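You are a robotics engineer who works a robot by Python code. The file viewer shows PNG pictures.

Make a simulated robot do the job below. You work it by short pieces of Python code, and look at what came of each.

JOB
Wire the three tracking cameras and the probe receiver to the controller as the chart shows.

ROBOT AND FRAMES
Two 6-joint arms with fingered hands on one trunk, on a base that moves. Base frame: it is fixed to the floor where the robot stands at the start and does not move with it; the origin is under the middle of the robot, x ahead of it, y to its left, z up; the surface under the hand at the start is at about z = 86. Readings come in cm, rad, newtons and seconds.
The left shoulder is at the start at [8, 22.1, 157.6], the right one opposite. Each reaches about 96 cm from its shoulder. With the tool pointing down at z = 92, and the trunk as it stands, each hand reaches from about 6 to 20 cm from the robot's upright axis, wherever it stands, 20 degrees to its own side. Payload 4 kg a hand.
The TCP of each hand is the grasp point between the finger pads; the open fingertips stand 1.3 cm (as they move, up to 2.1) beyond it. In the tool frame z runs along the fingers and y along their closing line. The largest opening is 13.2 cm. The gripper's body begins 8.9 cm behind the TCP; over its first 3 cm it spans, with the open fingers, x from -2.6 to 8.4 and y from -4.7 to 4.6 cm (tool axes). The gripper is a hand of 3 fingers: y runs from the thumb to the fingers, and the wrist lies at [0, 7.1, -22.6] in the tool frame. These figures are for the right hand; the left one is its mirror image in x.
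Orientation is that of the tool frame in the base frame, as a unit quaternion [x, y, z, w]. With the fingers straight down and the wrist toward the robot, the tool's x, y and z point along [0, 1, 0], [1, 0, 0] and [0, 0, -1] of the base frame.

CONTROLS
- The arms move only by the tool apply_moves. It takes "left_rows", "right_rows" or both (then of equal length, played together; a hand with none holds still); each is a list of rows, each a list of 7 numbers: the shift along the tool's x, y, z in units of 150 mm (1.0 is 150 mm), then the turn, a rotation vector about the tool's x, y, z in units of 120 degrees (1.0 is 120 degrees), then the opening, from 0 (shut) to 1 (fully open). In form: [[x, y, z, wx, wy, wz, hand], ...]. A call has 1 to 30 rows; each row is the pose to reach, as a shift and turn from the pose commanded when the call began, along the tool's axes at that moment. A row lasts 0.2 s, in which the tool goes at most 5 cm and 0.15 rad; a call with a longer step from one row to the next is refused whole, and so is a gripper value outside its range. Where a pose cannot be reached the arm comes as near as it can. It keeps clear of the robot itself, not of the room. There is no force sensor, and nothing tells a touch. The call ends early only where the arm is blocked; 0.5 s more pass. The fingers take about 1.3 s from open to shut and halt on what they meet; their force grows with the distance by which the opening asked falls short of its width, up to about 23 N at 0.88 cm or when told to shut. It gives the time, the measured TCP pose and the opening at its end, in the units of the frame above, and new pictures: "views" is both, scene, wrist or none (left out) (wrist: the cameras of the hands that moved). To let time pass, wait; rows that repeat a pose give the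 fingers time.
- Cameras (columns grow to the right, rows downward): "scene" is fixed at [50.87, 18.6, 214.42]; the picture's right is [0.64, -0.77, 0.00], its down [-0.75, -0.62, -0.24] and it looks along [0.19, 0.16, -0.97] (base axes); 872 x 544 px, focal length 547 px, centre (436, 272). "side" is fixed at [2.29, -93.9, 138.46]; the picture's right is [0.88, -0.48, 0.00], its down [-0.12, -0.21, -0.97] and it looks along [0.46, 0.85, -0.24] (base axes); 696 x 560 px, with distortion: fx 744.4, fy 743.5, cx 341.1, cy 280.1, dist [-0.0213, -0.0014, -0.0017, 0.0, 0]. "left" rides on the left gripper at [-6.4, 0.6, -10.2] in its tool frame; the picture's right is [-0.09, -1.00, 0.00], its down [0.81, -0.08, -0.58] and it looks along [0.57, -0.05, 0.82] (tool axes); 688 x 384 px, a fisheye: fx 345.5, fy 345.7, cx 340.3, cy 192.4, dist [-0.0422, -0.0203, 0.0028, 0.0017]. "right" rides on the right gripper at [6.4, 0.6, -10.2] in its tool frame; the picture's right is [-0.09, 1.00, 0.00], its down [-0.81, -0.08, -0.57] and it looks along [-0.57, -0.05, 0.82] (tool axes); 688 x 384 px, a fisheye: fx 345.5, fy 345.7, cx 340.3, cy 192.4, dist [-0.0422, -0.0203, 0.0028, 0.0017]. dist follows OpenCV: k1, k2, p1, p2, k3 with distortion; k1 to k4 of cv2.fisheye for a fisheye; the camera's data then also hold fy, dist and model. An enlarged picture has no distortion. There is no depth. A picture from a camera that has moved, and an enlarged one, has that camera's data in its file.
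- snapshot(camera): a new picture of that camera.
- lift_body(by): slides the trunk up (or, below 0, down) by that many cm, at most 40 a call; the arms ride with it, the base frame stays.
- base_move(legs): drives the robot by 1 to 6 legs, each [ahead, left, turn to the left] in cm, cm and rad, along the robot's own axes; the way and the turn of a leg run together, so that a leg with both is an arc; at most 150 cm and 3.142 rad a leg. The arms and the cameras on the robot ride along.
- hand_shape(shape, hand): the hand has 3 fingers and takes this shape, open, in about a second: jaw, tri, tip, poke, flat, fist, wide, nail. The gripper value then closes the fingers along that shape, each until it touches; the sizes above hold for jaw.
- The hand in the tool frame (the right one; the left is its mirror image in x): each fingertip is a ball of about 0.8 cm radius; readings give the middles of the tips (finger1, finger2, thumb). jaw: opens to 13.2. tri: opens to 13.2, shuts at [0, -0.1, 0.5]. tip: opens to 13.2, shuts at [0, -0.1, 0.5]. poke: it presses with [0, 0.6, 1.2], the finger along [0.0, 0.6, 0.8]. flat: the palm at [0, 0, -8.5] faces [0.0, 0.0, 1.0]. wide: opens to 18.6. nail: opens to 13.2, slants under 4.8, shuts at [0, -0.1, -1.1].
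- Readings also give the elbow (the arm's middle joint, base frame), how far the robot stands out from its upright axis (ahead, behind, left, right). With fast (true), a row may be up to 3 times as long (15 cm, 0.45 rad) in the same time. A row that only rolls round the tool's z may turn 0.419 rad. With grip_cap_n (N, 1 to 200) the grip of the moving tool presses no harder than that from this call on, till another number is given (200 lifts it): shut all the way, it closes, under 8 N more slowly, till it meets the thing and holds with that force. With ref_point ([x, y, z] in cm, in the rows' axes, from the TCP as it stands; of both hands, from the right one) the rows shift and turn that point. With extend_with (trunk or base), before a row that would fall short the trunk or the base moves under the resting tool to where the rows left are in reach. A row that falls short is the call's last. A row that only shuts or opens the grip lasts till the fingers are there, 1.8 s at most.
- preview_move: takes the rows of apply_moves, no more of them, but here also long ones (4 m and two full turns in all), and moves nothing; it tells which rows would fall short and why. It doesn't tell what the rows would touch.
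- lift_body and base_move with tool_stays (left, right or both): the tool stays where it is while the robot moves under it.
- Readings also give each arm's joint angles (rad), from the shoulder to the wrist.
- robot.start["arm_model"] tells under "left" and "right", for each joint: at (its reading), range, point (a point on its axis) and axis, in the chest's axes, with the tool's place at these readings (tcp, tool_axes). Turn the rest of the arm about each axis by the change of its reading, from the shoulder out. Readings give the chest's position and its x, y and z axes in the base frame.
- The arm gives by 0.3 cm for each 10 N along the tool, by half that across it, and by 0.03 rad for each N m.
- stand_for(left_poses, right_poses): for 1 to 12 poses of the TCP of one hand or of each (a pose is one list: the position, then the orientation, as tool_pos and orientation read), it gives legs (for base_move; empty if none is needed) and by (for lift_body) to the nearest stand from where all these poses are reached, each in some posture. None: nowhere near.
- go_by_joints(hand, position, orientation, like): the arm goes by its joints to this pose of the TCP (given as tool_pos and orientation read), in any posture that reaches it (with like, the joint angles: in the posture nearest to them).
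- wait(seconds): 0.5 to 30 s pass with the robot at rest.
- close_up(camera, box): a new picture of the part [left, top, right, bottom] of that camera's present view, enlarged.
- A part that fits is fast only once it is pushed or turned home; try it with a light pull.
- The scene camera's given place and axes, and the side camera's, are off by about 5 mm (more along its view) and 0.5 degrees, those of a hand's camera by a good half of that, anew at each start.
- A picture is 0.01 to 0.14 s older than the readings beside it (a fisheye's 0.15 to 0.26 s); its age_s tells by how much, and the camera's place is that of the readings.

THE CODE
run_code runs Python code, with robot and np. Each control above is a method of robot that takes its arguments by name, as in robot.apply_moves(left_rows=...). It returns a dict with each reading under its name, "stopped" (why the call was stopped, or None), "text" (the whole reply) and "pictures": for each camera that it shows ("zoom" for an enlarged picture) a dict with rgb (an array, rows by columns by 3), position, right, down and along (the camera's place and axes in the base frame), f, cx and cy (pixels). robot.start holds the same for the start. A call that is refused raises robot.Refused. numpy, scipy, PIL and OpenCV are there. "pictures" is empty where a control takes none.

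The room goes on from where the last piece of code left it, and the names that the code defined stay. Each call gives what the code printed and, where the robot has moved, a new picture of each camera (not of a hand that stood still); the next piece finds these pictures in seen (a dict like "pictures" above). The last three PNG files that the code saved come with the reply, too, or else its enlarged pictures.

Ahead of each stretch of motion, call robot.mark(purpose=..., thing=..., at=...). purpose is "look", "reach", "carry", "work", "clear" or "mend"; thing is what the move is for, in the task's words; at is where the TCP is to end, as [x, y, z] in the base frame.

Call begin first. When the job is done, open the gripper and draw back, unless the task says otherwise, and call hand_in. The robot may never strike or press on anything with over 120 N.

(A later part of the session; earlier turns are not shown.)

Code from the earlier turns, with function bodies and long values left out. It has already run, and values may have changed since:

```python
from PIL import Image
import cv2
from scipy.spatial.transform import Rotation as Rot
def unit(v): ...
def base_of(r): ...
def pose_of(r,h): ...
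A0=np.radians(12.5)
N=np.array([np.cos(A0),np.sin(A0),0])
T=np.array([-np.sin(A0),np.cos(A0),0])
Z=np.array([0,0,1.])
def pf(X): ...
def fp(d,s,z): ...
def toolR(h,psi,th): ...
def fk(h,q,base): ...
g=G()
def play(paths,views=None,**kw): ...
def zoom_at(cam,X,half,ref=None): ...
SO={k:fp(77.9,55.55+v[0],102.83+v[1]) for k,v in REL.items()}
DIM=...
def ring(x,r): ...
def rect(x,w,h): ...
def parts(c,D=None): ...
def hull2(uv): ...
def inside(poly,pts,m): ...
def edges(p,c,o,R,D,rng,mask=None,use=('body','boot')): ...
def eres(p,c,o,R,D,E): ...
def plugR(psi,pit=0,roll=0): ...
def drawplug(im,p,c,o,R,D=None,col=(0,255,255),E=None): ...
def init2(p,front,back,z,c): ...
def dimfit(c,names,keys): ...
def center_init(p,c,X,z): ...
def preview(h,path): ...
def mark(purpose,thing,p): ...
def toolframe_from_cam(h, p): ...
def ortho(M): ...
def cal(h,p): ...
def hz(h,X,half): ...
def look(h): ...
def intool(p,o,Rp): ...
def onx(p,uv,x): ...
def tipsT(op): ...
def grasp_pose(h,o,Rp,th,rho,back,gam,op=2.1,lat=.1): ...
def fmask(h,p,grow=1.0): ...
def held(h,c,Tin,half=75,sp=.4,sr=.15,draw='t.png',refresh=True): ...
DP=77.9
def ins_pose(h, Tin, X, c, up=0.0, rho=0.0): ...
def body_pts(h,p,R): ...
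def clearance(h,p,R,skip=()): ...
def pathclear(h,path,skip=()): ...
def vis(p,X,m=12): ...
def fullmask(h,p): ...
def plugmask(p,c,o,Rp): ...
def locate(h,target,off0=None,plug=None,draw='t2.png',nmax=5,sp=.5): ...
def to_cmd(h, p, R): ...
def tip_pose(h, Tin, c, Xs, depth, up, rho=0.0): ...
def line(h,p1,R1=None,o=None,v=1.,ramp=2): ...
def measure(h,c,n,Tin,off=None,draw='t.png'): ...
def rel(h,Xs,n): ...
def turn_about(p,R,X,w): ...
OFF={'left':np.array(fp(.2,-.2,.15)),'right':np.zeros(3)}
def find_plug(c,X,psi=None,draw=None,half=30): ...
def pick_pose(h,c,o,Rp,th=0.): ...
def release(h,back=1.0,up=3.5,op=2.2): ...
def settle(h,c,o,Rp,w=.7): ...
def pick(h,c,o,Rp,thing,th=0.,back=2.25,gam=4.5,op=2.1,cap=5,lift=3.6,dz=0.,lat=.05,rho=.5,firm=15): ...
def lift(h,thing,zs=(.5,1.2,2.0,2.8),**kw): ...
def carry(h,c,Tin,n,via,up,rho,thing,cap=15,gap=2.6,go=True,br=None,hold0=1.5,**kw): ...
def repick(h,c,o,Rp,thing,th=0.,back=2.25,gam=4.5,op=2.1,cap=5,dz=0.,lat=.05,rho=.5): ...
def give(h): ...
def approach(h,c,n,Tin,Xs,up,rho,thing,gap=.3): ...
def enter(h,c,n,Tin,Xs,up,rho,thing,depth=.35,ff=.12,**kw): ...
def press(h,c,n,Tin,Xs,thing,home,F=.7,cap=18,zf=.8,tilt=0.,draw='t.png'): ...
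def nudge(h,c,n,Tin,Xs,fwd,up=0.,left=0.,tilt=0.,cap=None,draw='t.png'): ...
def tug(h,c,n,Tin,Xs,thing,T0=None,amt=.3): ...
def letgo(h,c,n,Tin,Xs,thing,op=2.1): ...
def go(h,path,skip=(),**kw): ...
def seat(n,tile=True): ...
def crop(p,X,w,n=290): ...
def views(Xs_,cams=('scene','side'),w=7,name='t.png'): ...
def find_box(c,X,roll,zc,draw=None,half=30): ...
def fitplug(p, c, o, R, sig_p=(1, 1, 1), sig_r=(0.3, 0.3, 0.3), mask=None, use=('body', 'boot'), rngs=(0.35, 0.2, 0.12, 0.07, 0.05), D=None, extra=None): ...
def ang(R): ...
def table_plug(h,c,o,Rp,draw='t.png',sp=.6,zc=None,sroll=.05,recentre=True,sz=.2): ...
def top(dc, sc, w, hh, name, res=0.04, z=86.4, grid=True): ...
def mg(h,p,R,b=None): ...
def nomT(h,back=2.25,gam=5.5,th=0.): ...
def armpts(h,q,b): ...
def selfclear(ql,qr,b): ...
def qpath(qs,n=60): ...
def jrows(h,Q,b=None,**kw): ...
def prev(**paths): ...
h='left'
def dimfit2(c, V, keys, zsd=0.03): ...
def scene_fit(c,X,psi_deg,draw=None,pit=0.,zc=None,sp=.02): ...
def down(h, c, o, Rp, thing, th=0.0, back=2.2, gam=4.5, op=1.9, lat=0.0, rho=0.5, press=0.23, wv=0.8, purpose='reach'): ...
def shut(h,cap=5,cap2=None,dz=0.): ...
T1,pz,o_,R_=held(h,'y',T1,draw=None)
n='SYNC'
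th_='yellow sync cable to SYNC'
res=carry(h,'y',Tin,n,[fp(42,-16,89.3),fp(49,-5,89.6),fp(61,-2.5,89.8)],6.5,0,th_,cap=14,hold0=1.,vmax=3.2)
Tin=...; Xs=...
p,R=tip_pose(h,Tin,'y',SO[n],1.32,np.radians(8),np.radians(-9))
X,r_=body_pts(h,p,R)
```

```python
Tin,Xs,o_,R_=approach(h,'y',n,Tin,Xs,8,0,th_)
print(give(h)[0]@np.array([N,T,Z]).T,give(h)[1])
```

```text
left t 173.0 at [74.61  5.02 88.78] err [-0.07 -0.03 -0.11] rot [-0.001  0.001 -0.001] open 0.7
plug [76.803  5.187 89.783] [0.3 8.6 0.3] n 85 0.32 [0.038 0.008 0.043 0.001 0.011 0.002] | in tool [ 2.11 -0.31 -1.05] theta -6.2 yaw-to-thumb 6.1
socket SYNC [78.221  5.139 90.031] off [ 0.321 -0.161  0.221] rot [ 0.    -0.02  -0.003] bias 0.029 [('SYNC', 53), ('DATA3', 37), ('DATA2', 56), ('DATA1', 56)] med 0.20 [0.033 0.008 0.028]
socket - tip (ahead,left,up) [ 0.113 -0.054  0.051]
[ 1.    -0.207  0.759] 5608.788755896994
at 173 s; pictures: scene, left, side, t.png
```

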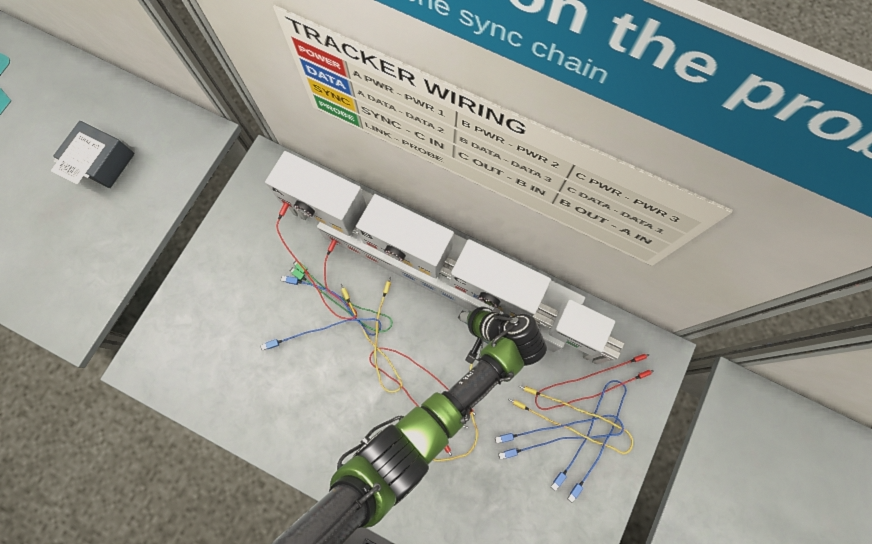

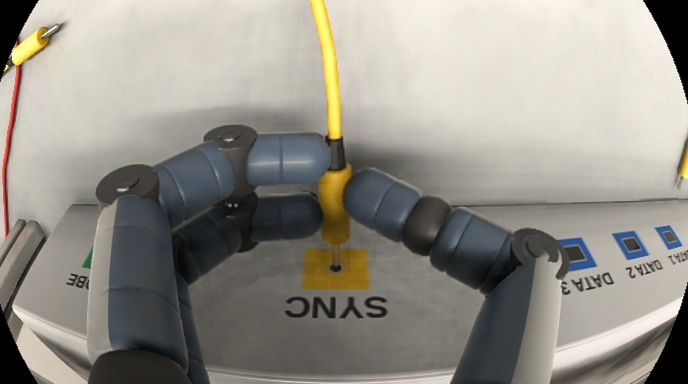

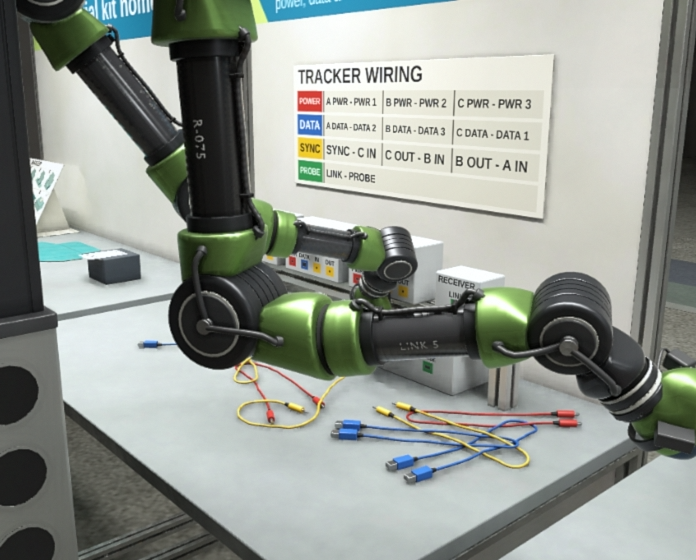

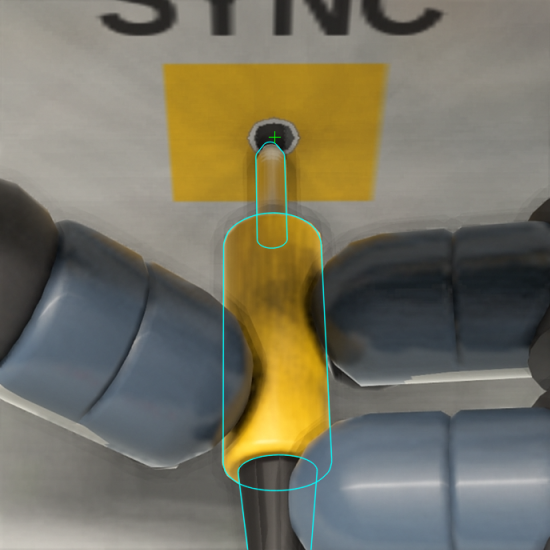

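```python
T0=Tin
Tin,Xs,o_,R_=enter(h,'y',n,Tin,Xs,8.3,0,th_,depth=.4,ff=.1)
```

```text
Traceback (most recent call last):
  File "code118", line 2, in <module>
    Tin,Xs,o_,R_=enter(h,'y',n,Tin,Xs,8.3,0,th_,depth=.4,ff=.1)
                 ~~~~~^^^^^^^^^^^^^^^^^^^^^^^^^^^^^^^^^^^^^^^^^
  File "code63", line 3, in enter
    gv,cp=give(h);up=np.radians(up);rho=np.radians(rho)
          ~~~~^^^
  File "code62", line 4, in give
    q=curq(h);b=base_of(g.r);p=fk(h,q,b)[0];v=np.zeros(3)
                               ~~^^^^^^^
  File "code15", line 9, in fk
    R=B@A2@Rz(sg*q[4])@Ry(-q[5])@Rz(sg*q[6])@T0
      ~~~~~~~~~~~~~~~~~~~~~~~~~~~~~~~~~~~~~~^~~
ValueError: setting an array element with a sequence. The requested array has an inhomogeneous shape after 2 dimensions. The detected shape was (2, 3) + inhomogeneous part.
at 173 s; pictures: none, as the robot has not moved
```

```python
Tent=T0
import linecache
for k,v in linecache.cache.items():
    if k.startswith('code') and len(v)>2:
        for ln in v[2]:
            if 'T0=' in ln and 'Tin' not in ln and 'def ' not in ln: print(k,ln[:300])
T0=np.eye(3)
for r_ in(robot.start,g.r):
    for hh in('left','right'):
        q=np.array(r_[hh+'_joint angles']);print(hh,(fk(hh,q,base_of(r_))[1].T@pose_of(r_,hh)[1]).round(3).tolist())
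```

```text
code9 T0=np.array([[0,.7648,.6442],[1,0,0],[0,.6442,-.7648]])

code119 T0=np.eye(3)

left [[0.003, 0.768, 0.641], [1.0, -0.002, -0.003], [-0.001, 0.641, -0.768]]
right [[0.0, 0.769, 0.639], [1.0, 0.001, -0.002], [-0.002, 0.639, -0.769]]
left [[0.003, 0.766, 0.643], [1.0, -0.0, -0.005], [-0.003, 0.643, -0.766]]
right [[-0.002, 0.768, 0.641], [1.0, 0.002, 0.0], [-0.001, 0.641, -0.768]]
at 173 s; pictures: none, as the robot has not moved
```

```python
T0=np.array([[0,.7648,.6442],[1,0,0],[0,.6442,-.7648]])
Tin,Xs,o_,R_=enter(h,'y',n,Tin,Xs,8.3,0,th_,depth=.4,ff=.1)
```

```text
left t 174.6 at [75.11  4.98 88.75] err [-0.16 -0.01 -0.28] rot [-0.002  0.002 -0.001] open 0.54
plug [77.125  5.092 89.726] [ 0.7 11.   0. ] n 72 0.26 [0.035 0.008 0.042 0.001 0.013 0.003] | in tool [ 1.97 -0.34 -1.06] theta -9.3 yaw-to-thumb 6.7
socket SYNC [78.328  5.085 89.829] off [ 0.428 -0.215  0.019] rot [ 0.002 -0.02   0.001] bias 0.040 [('SYNC', 47), ('PROBE', 8), ('DATA3', 45), ('DATA2', 56)] med 0.27 [0.011 0.003 0.01 ]
socket - tip (ahead,left,up) [-0.093 -0.021 -0.15 ]
at 175 s; pictures: scene, left, side, t.png
```

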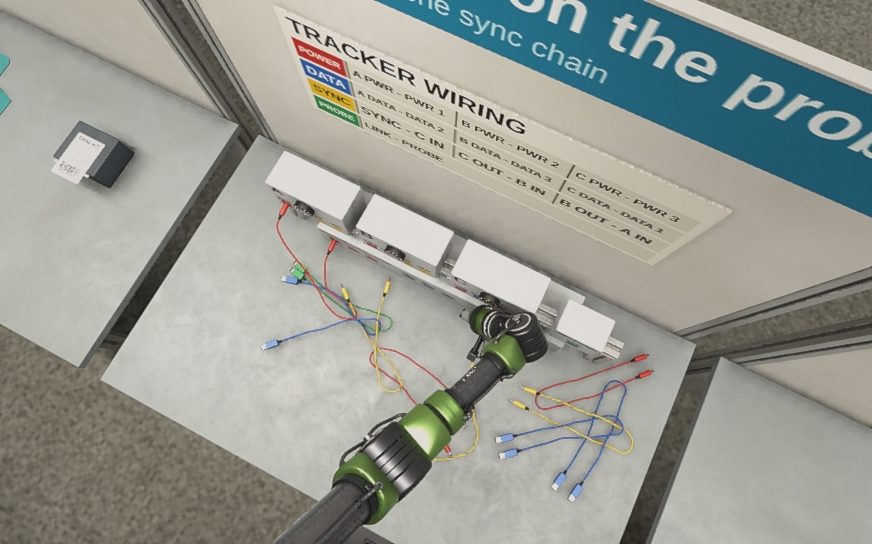

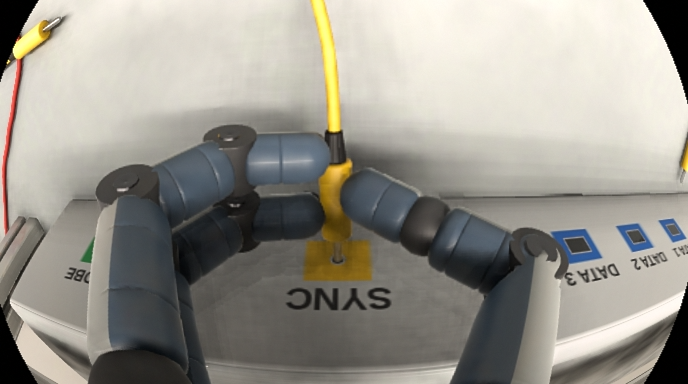

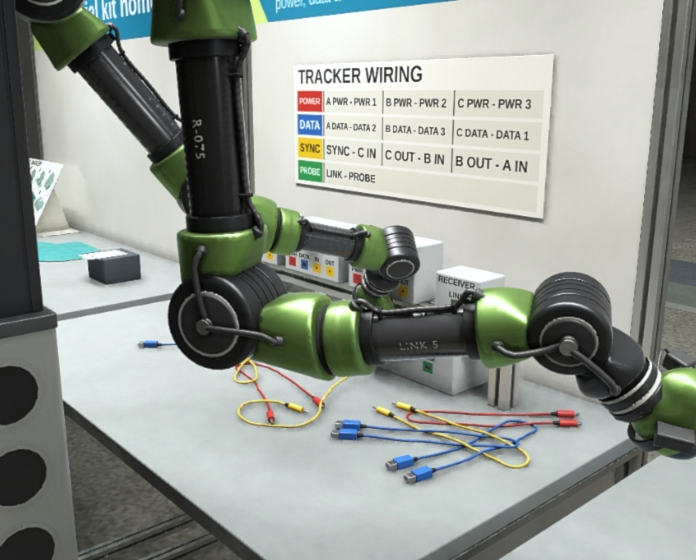

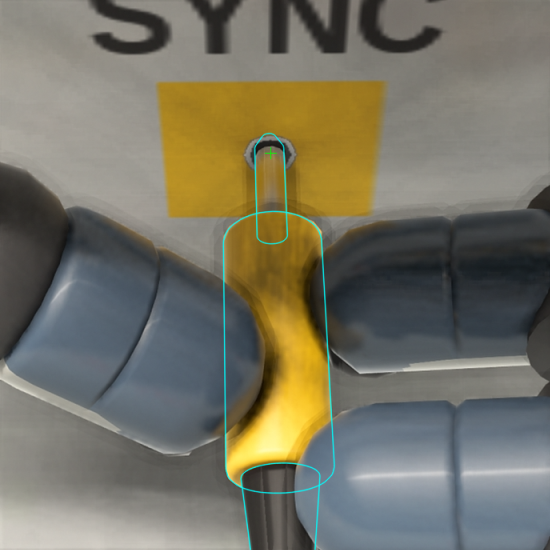

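```python
p=hz(h,Xs-N*.2,22);im=p['rgb'].copy();Image.fromarray(np.hstack([im[::-1,::-1],drawplug(im.copy(),p,'y',o_,R_)[::-1,::-1]])).save('a.png')
print(g.r['left_fingertips'])
```

```text
[[-1.23, 0.91, -1.11], [1.17, 0.9, -1.11], [-0.03, -1.08, -1.4]]
at 175 s; pictures: a.png
```

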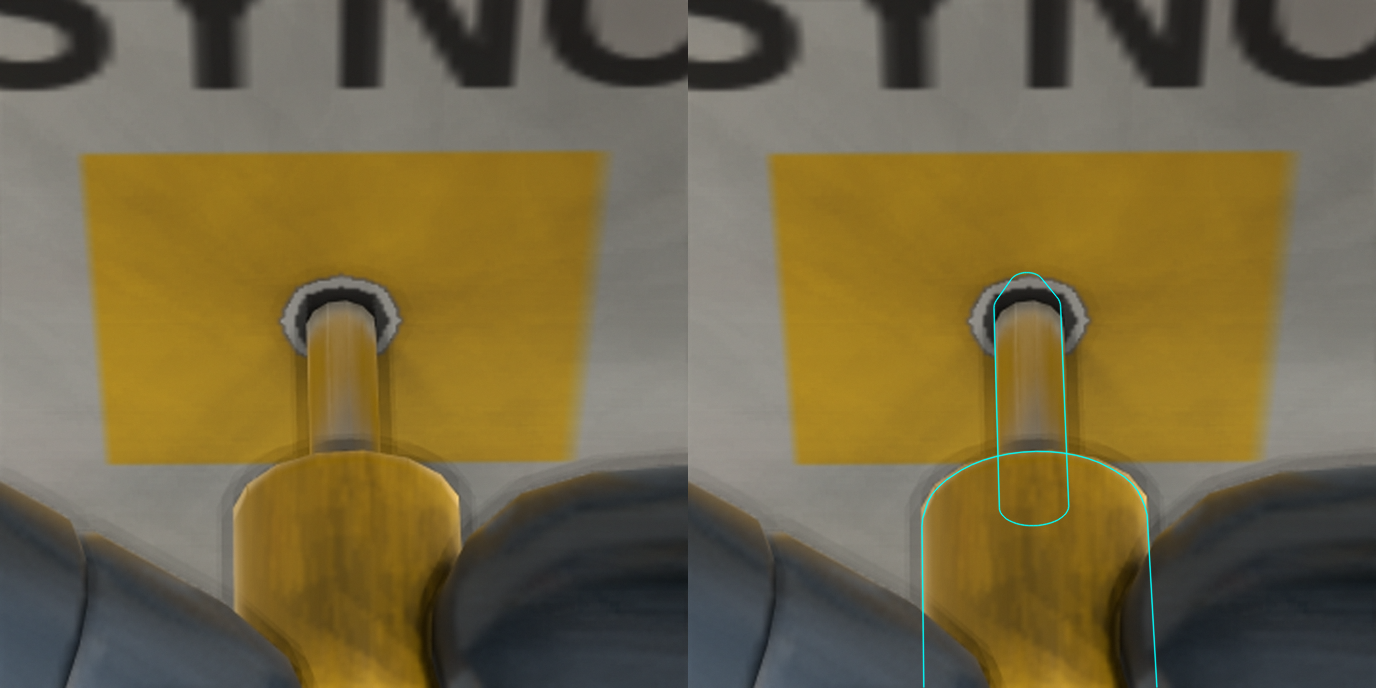

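```python
def pierce(h,Xs,c,o,R,name='a.png',half=26):
    p=hz(h,Xs-N*.3,half);im=drawplug(p['rgb'].copy(),p,c,o,R);Image.fromarray(cv2.resize(np.hstack([p['rgb'][::-1,::-1],im[::-1,::-1]]),None,fx=.6,fy=.6,interpolation=cv2.INTER_AREA)).save(name)
Tin,Xs,o_,R_=nudge(h,'y',n,Tin,Xs,.4,up=.5,left=-.04,tilt=1.,cap=20)
pierce(h,Xs,'y',o_,R_)
```

```text
left t 175.8 at [75.19  4.98 89.11] err [-0.49  0.03 -0.42] rot [-0.     0.007 -0.   ] open 0.26
[[-1.16, 0.98, -1.12], [1.12, 0.94, -0.96], [0.02, -0.91, -1.31]]
plug [77.128  5.163 89.992] [-0.3  6.8  0.4] n 67 0.24 [0.038 0.008 0.046 0.001 0.012 0.003] | in tool [ 1.96 -0.32 -0.82] theta -4.3 yaw-to-thumb 5.8
socket SYNC [78.18   5.142 89.985] off [ 0.28  -0.158  0.175] rot [ 0.002 -0.013  0.   ] bias 0.034 [('SYNC', 41), ('PROBE', 6), ('DATA3', 56), ('DATA2', 56), ('DATA1', 56)] med 0.33 [0.016 0.005 0.014]
socket - tip (ahead,left,up) [-0.259 -0.014 -0.162]
at 176 s; pictures: scene, left, side, t.png, a.png
```

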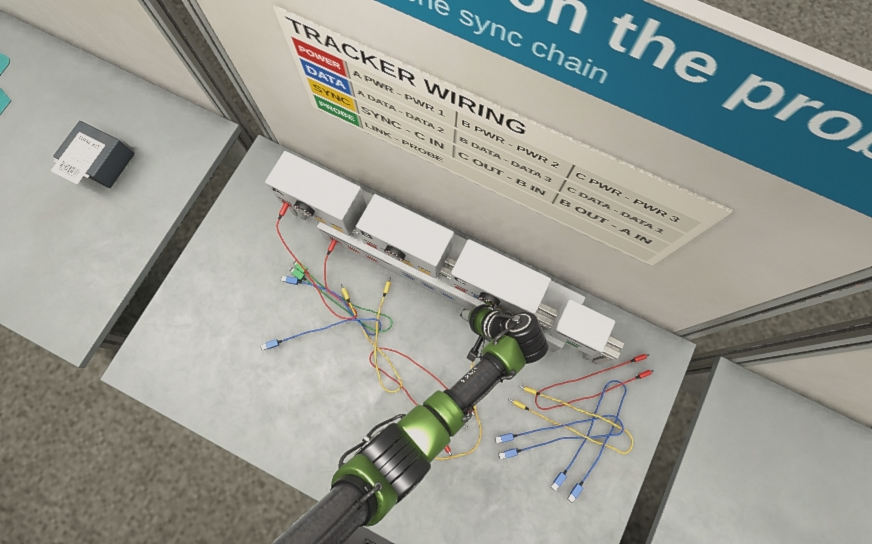

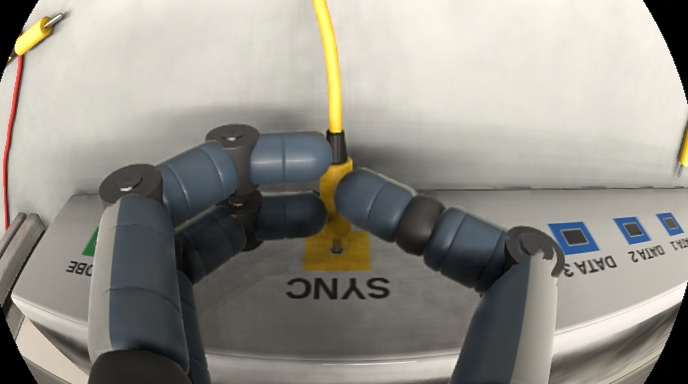

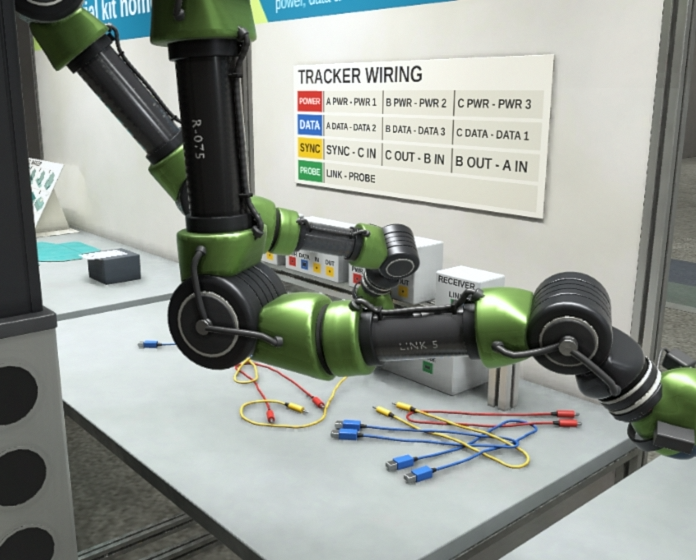

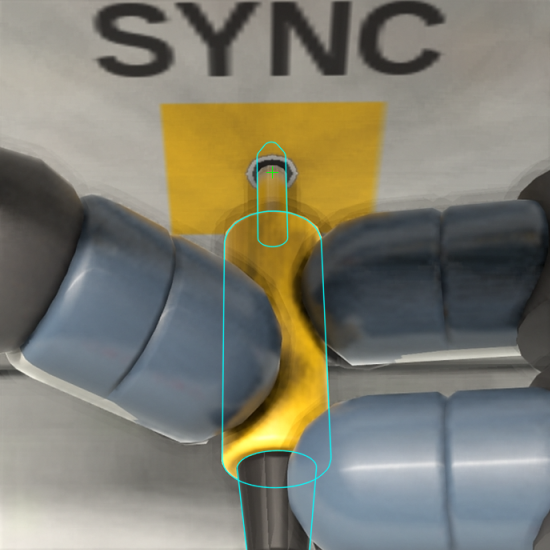

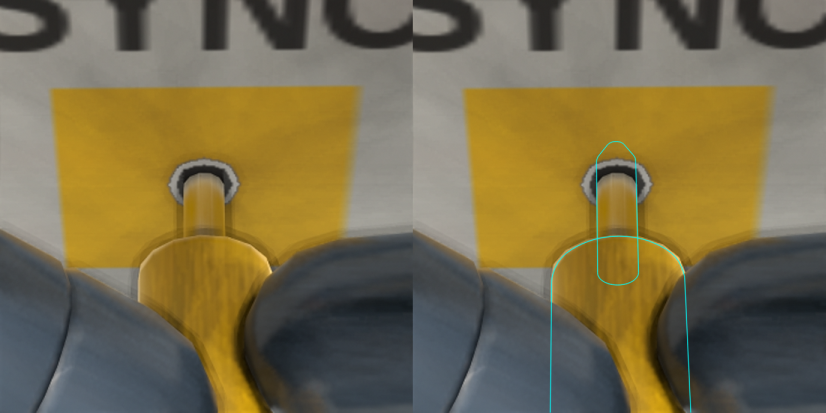

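```python
Tin,Xs,o_,R_=nudge(h,'y',n,Tin,Xs,.6,up=.08,left=-.02,tilt=2.)
pierce(h,Xs,'y',o_,R_)
```

```text
left t 176.8 at [75.52  5.05 89.14] err [-0.79  0.12 -0.47] rot [ 0.004  0.019 -0.   ] open 0.25
[[-1.16, 0.98, -1.12], [1.12, 0.94, -0.96], [0.02, -0.91, -1.31]]
plug [77.564  5.191 89.978] [-0.9  7.2  0.7] n 67 0.4 [0.044 0.009 0.05  0.001 0.012 0.004] | in tool [ 1.99 -0.3  -0.76] theta -3.1 yaw-to-thumb 5.3
socket SYNC [78.348  5.174 89.949] off [ 0.448 -0.126  0.139] rot [ 0.006 -0.016  0.001] bias 0.037 [('SYNC', 33), ('PROBE', 11), ('DATA3', 56), ('DATA2', 56)] med 0.41 [0.008 0.004 0.009]
socket - tip (ahead,left,up) [-0.525  0.003 -0.195]
at 177 s; pictures: scene, side, t.png, a.png
```

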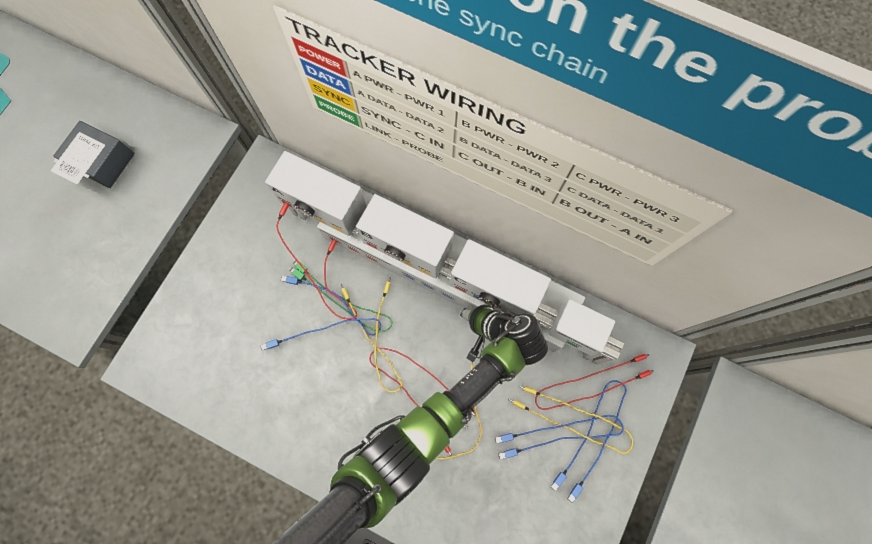

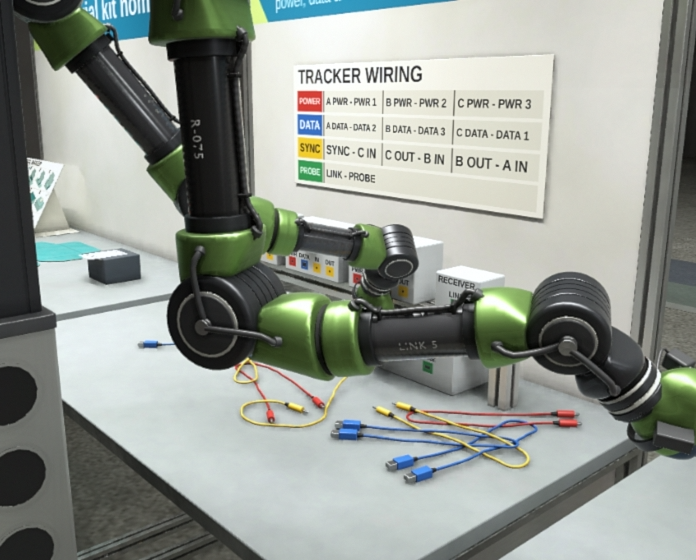

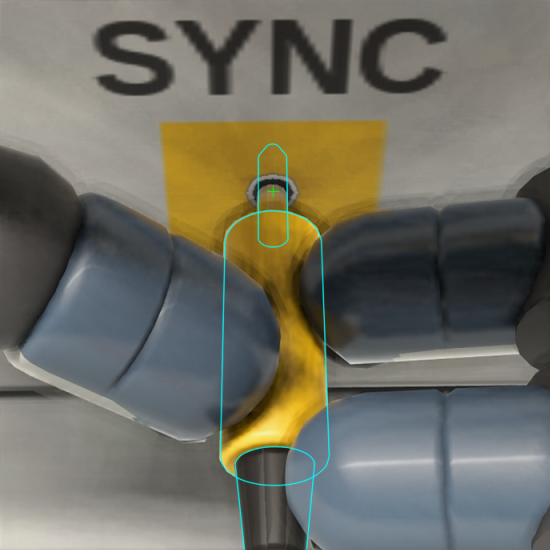

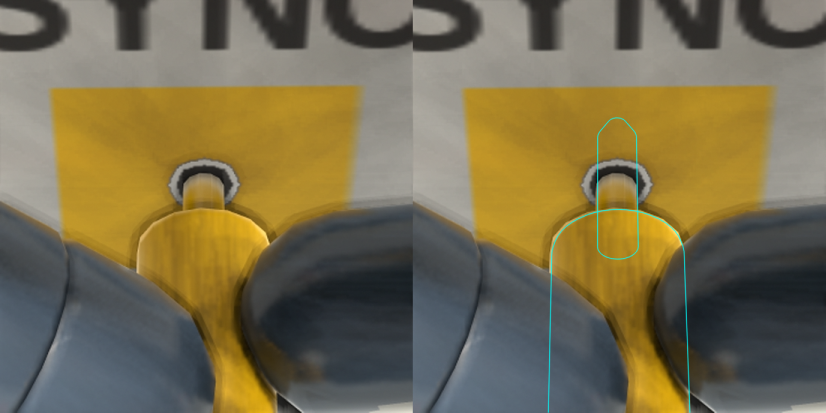

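```python
p0,R0=g.cmd[h];pn=p0-N*.78-Z*.42+T*.1
mark('work',th_,pn)
play({h:[(p0+(pn-p0)*.5,R0,0.),(pn,R0,0.),(pn,R0,1.9/13.2)]})
Tin,Xs,o_,R_=measure(h,'y',n,Tin,Xs-SO[n])
pierce(h,Xs,'y',o_,R_)
```

```text
left t 178.6 at [75.55  4.93 89.05] err [ 0.01 -0.11 -0.14] rot [ 0.002  0.005 -0.   ] open 1.99
plug [77.42   5.115 90.071] [-0.2  4.6  0.5] n 153 0.25 [0.022 0.005 0.024 0.001 0.007 0.002] | in tool [ 1.91 -0.31 -0.89] theta 0.1 yaw-to-thumb 6.0
socket SYNC [78.167  5.1   90.044] off [ 0.267 -0.2    0.234] rot [-0.003 -0.019 -0.004] bias 0.033 [('SYNC', 48), ('DATA3', 53), ('DATA2', 56)] med 0.29 [0.02  0.005 0.018]
socket - tip (ahead,left,up) [-0.568 -0.011 -0.132]
at 179 s; pictures: scene, left, side, t.png, a.png
```

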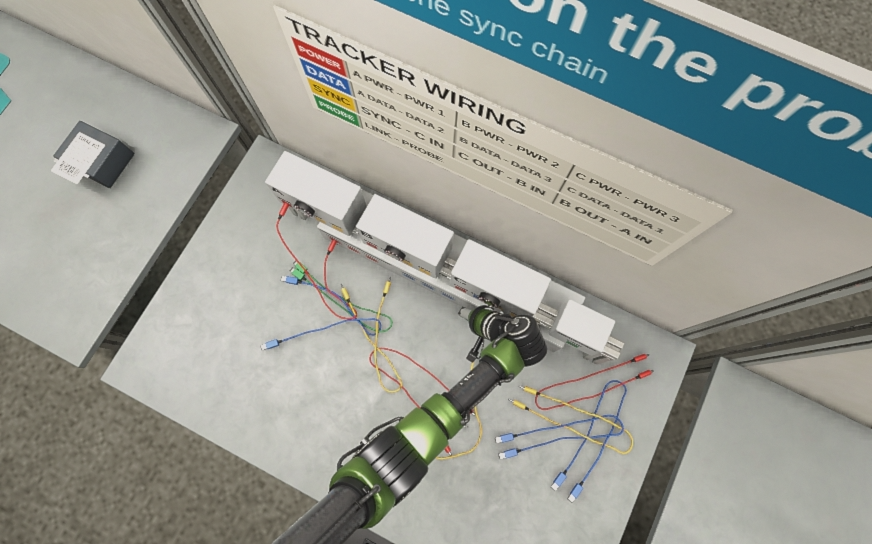

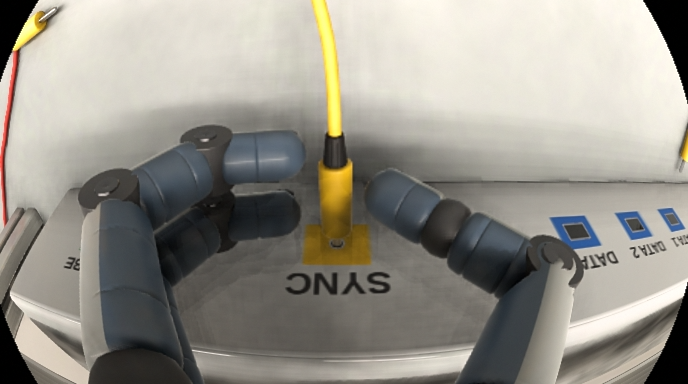

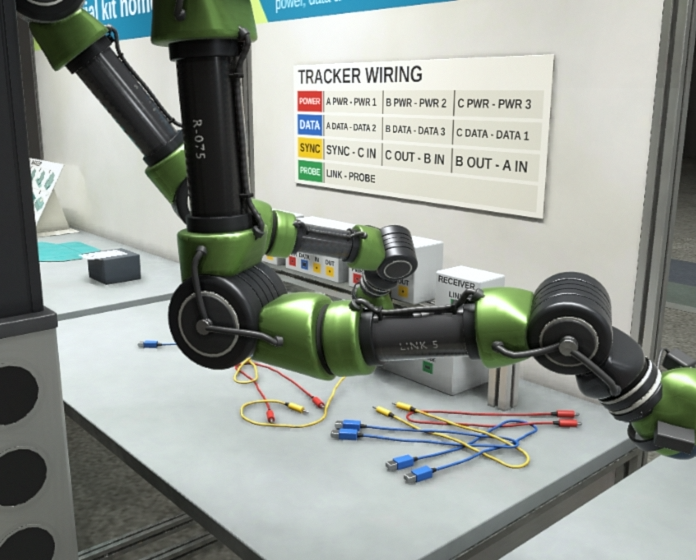

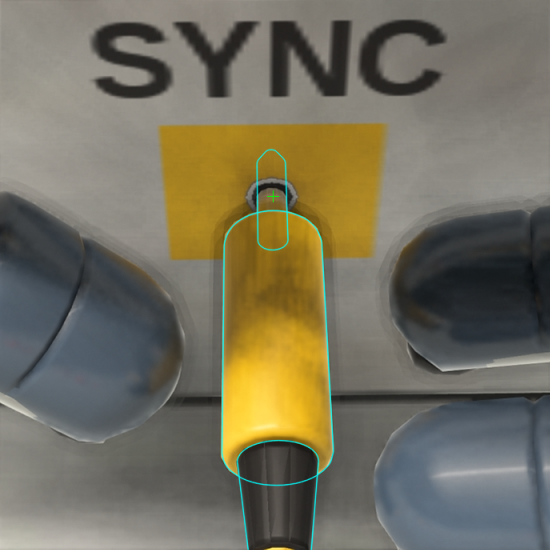

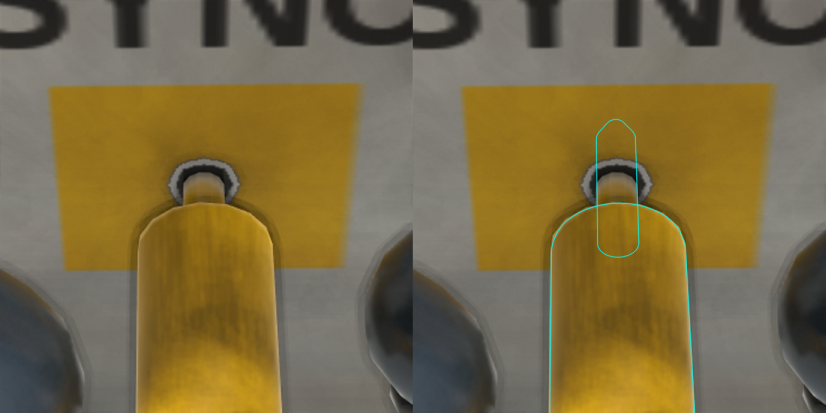

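```python
DIM['y'].update(w=.541,h=.541,L=2.845,pl=1.335)
Tin,Xs,o_,R_=measure(h,'y',n,Tin,Xs-SO[n],draw=None)
def regrip(h,c,n,o,Rp,Xs,thing,back=2.3,tilt=5.5,gam=5.,zp=-1.17,cap=20,rho=0.,op=None):
    # grip a plug that sticks in its socket, at its equator
    sg=1 if h=='left' else -1;R=Rot.from_rotvec(-N*np.radians(rho)).as_matrix()@toolR(h,A0-sg*np.radians(gam),np.radians(tilt))
    C=o-Rp[:,0]*back;p=C-R@np.array([0,-.1,zp]);p1,R1=to_cmd(h,p,R);p0,R0=g.cmd[h];op=g.op[h] if op is None else op/13.2
    print('shift',pf(p1-p0).round(2));mark('work',thing,p1)
    play({h:[((p0+p1)/2,R1,op),(p1,R1,op),(p1,R1,0.)]},grip_cap_n=cap);print(g.r[h+'_fingertips'])
    Tn=(R.T@(o-p),R.T@Rp);out=measure(h,c,n,Tn,Xs-SO[n]);d=(out[2]+out[3][:,0]*DIM[c]['pl']-out[1])@N
    g.free=p1.copy(),d;return out
Tin,Xs,o_,R_=regrip(h,'y',n,o_,R_,Xs,th_)
```

```text
plug [77.523  5.115 89.974] [-0.2  4.4  0.5] n 158 0.24 [0.021 0.004 0.023 0.001 0.007 0.002] | in tool [ 2.   -0.32 -0.78] theta 0.3 yaw-to-thumb 6.0
socket SYNC [78.158  5.1   90.052] off [ 0.258 -0.2    0.242] rot [-0.004 -0.02  -0.004] bias 0.033 [('SYNC', 48), ('DATA3', 53), ('DATA2', 56)] med 0.31 [0.021 0.006 0.019]
socket - tip (ahead,left,up) [-0.696 -0.01  -0.025]
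shift [-0.23  0.   -0.4 ]
left t 180.9 at [75.44  5.11 88.61] err [ 0.14  0.08 -0.18] rot [ 0.001  0.005 -0.002] open 0.6
[[-1.19, 0.92, -1.12], [1.26, 0.92, -1.19], [0.0, -1.1, -1.33]]
plug [77.598  5.175 89.893] [1.2 2.5 0.4] n 82 0.22 [0.041 0.008 0.039 0.001 0.008 0.002] | in tool [ 2.36 -0.23 -1.19] theta 3.1 yaw-to-thumb 6.3
socket SYNC [78.305  5.178 89.867] off [ 0.405 -0.122  0.057] rot [ 0.002 -0.017  0.   ] bias 0.035 [('SYNC', 41), ('PROBE', 18), ('DATA3', 44), ('DATA2', 56)] med 0.34 [0.008 0.004 0.008]
socket - tip (ahead,left,up) [-0.626 -0.024 -0.083]
at 183 s; pictures: scene, left, side, t.png
```

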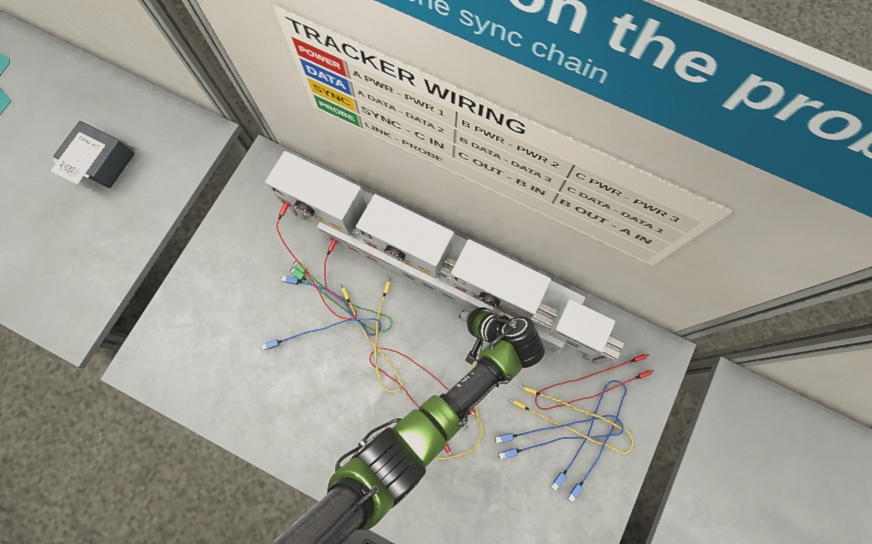

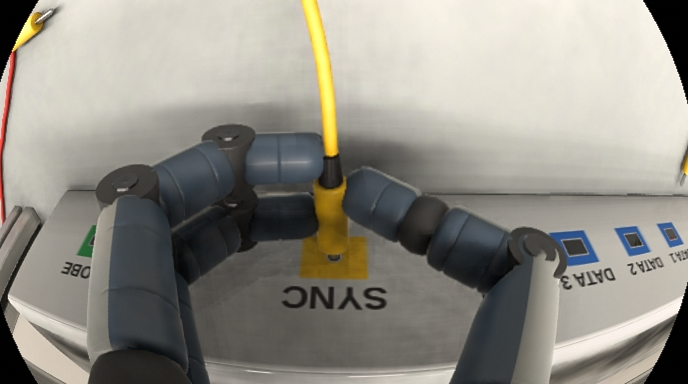

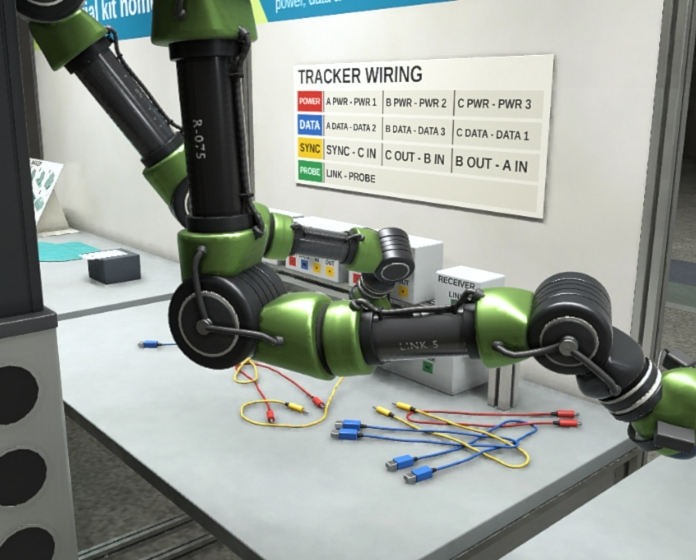

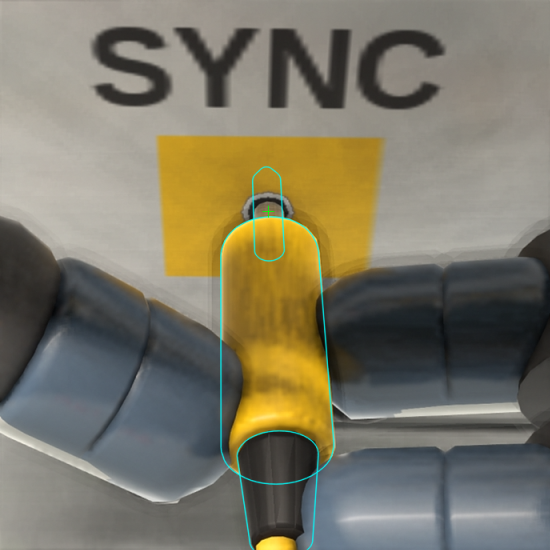

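```python
Tent=Tin
Tin,Xs,o_,R_=press(h,'y',n,Tin,Xs,th_,1.5,F=.8,cap=22,zf=.75)
pierce(h,Xs,'y',o_,R_)
```

```text
left t 185.2 at [76.14  5.12 88.75] err [-0.73  0.2  -0.45] rot [ 0.002  0.01  -0.006] open 0.52
[[-1.22, 0.91, -1.29], [1.26, 0.92, -1.19], [-0.04, -0.94, -1.32]]
plug [78.276  5.186 90.   ] [0.8 0.9 0.5] n 68 0.31 [0.055 0.011 0.054 0.001 0.009 0.003] | in tool [ 2.28 -0.19 -1.14] theta 4.3 yaw-to-thumb 5.9
socket SYNC [78.238  5.199 89.965] off [ 0.338 -0.101  0.155] rot [ 0.001 -0.001 -0.001] bias 0.022 [('SYNC', 23), ('PROBE', 27), ('DATA3', 56), ('DATA2', 56)] med 0.18 [0.005 0.005 0.007]
socket - tip (ahead,left,up) [-1.373 -0.005 -0.056]
at 185 s; pictures: scene, left, side, t.png, a.png
```

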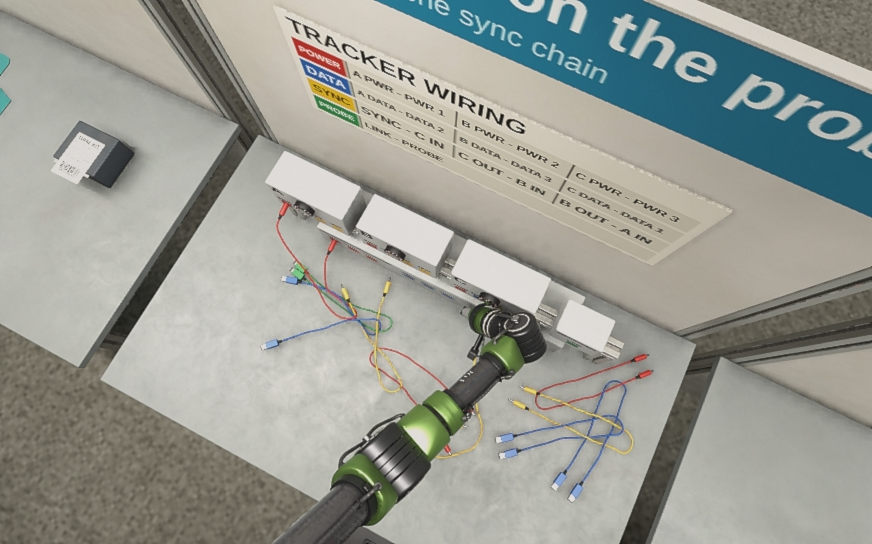

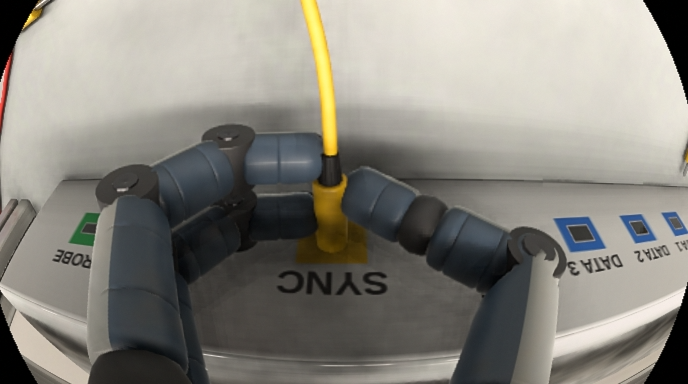

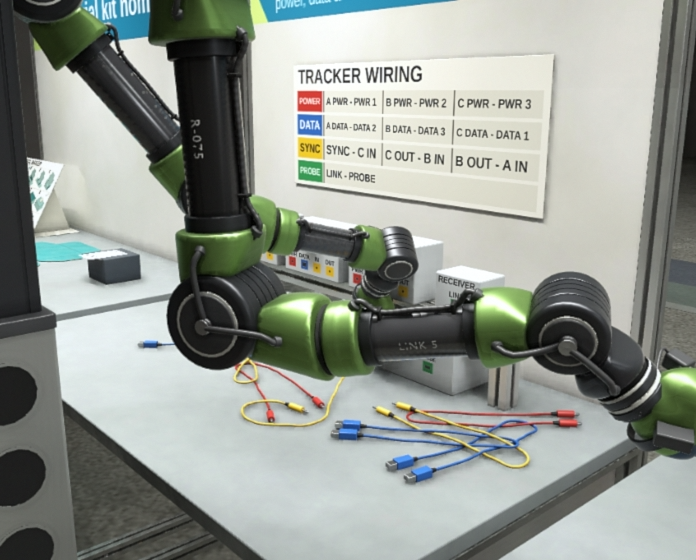

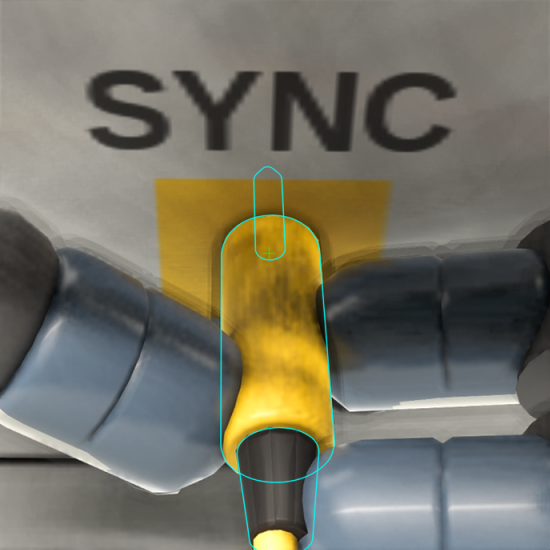

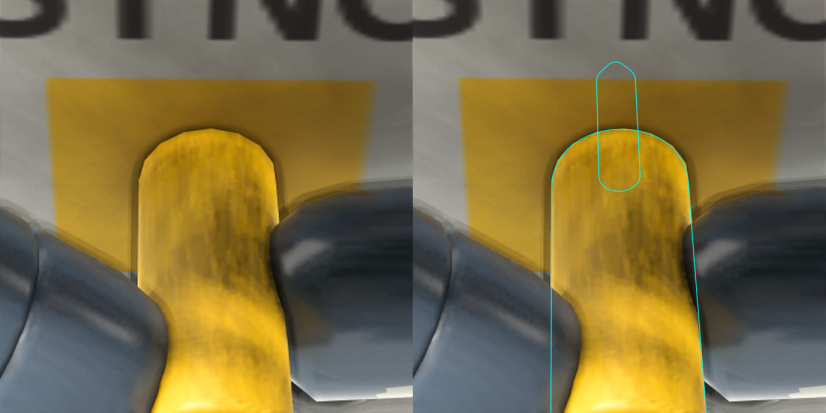

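```python
def gapof(h,o,Xs):
    d=unit(o-g.last[h]['position']);o2=o+d*(Xs[2]-o[2])/d[2];print('gap on the axis %.3f'%((Xs-o2)@N));return (Xs-o2)@N
gapof(h,o_,Xs)
Tin,Xs,o_,R_=tug(h,'y',n,Tin,Xs,th_,T0=Tent);gp=gapof(h,o_,Xs)
if gp<.06:
    Tin,Xs,o_,R_=letgo(h,'y',n,Tin,Xs,th_,op=2.1);gapof(h,o_,Xs)
p=zoom_at('side',fp(47,0,86.5),55);Image.fromarray(p['rgb']).save('a.png')
```

```text
gap on the axis -0.078
left t 186.1 at [75.99  5.2  88.53] err [ 0.13  0.12 -0.09] rot [ 0.001  0.003 -0.004] open 0.53
plug [78.147  5.136 89.966] [0.3 1.4 0.4] n 74 0.32 [0.048 0.009 0.045 0.001 0.009 0.002] | in tool [ 2.34 -0.17 -1.2 ] theta 4.2 yaw-to-thumb 5.5
socket SYNC [78.132  5.138 89.92 ] off [ 0.232 -0.162  0.11 ] rot [ 0.002 -0.004 -0.001] bias 0.025 [('SYNC', 28), ('PROBE', 24), ('DATA3', 56), ('DATA2', 56)] med 0.17 [0.005 0.005 0.006]
socket - tip (ahead,left,up) [-1.35  -0.005 -0.079]
gap on the axis -0.068
left t 186.9 at [75.82  5.16 88.49] err [-0.21  0.11 -0.25] rot [ 0.003  0.004 -0.   ] open 2.16
plug [78.282  5.114 89.964] [0.2 1.7 0.5] n 152 0.26 [0.023 0.005 0.022 0.001 0.005 0.002] | in tool [ 2.47 -0.17 -1.34] theta 3.7 yaw-to-thumb 5.3
socket SYNC [78.209  5.104 89.988] off [ 0.309 -0.196  0.178] rot [-0.001 -0.015 -0.005] bias 0.028 [('SYNC', 40), ('DATA3', 49), ('DATA2', 56)] med 0.23 [0.028 0.008 0.024]
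socket - tip (ahead,left,up) [-1.407 -0.015 -0.016]
gap on the axis -0.043
at 187 s; pictures: scene, left, side, t.png, a.png
```

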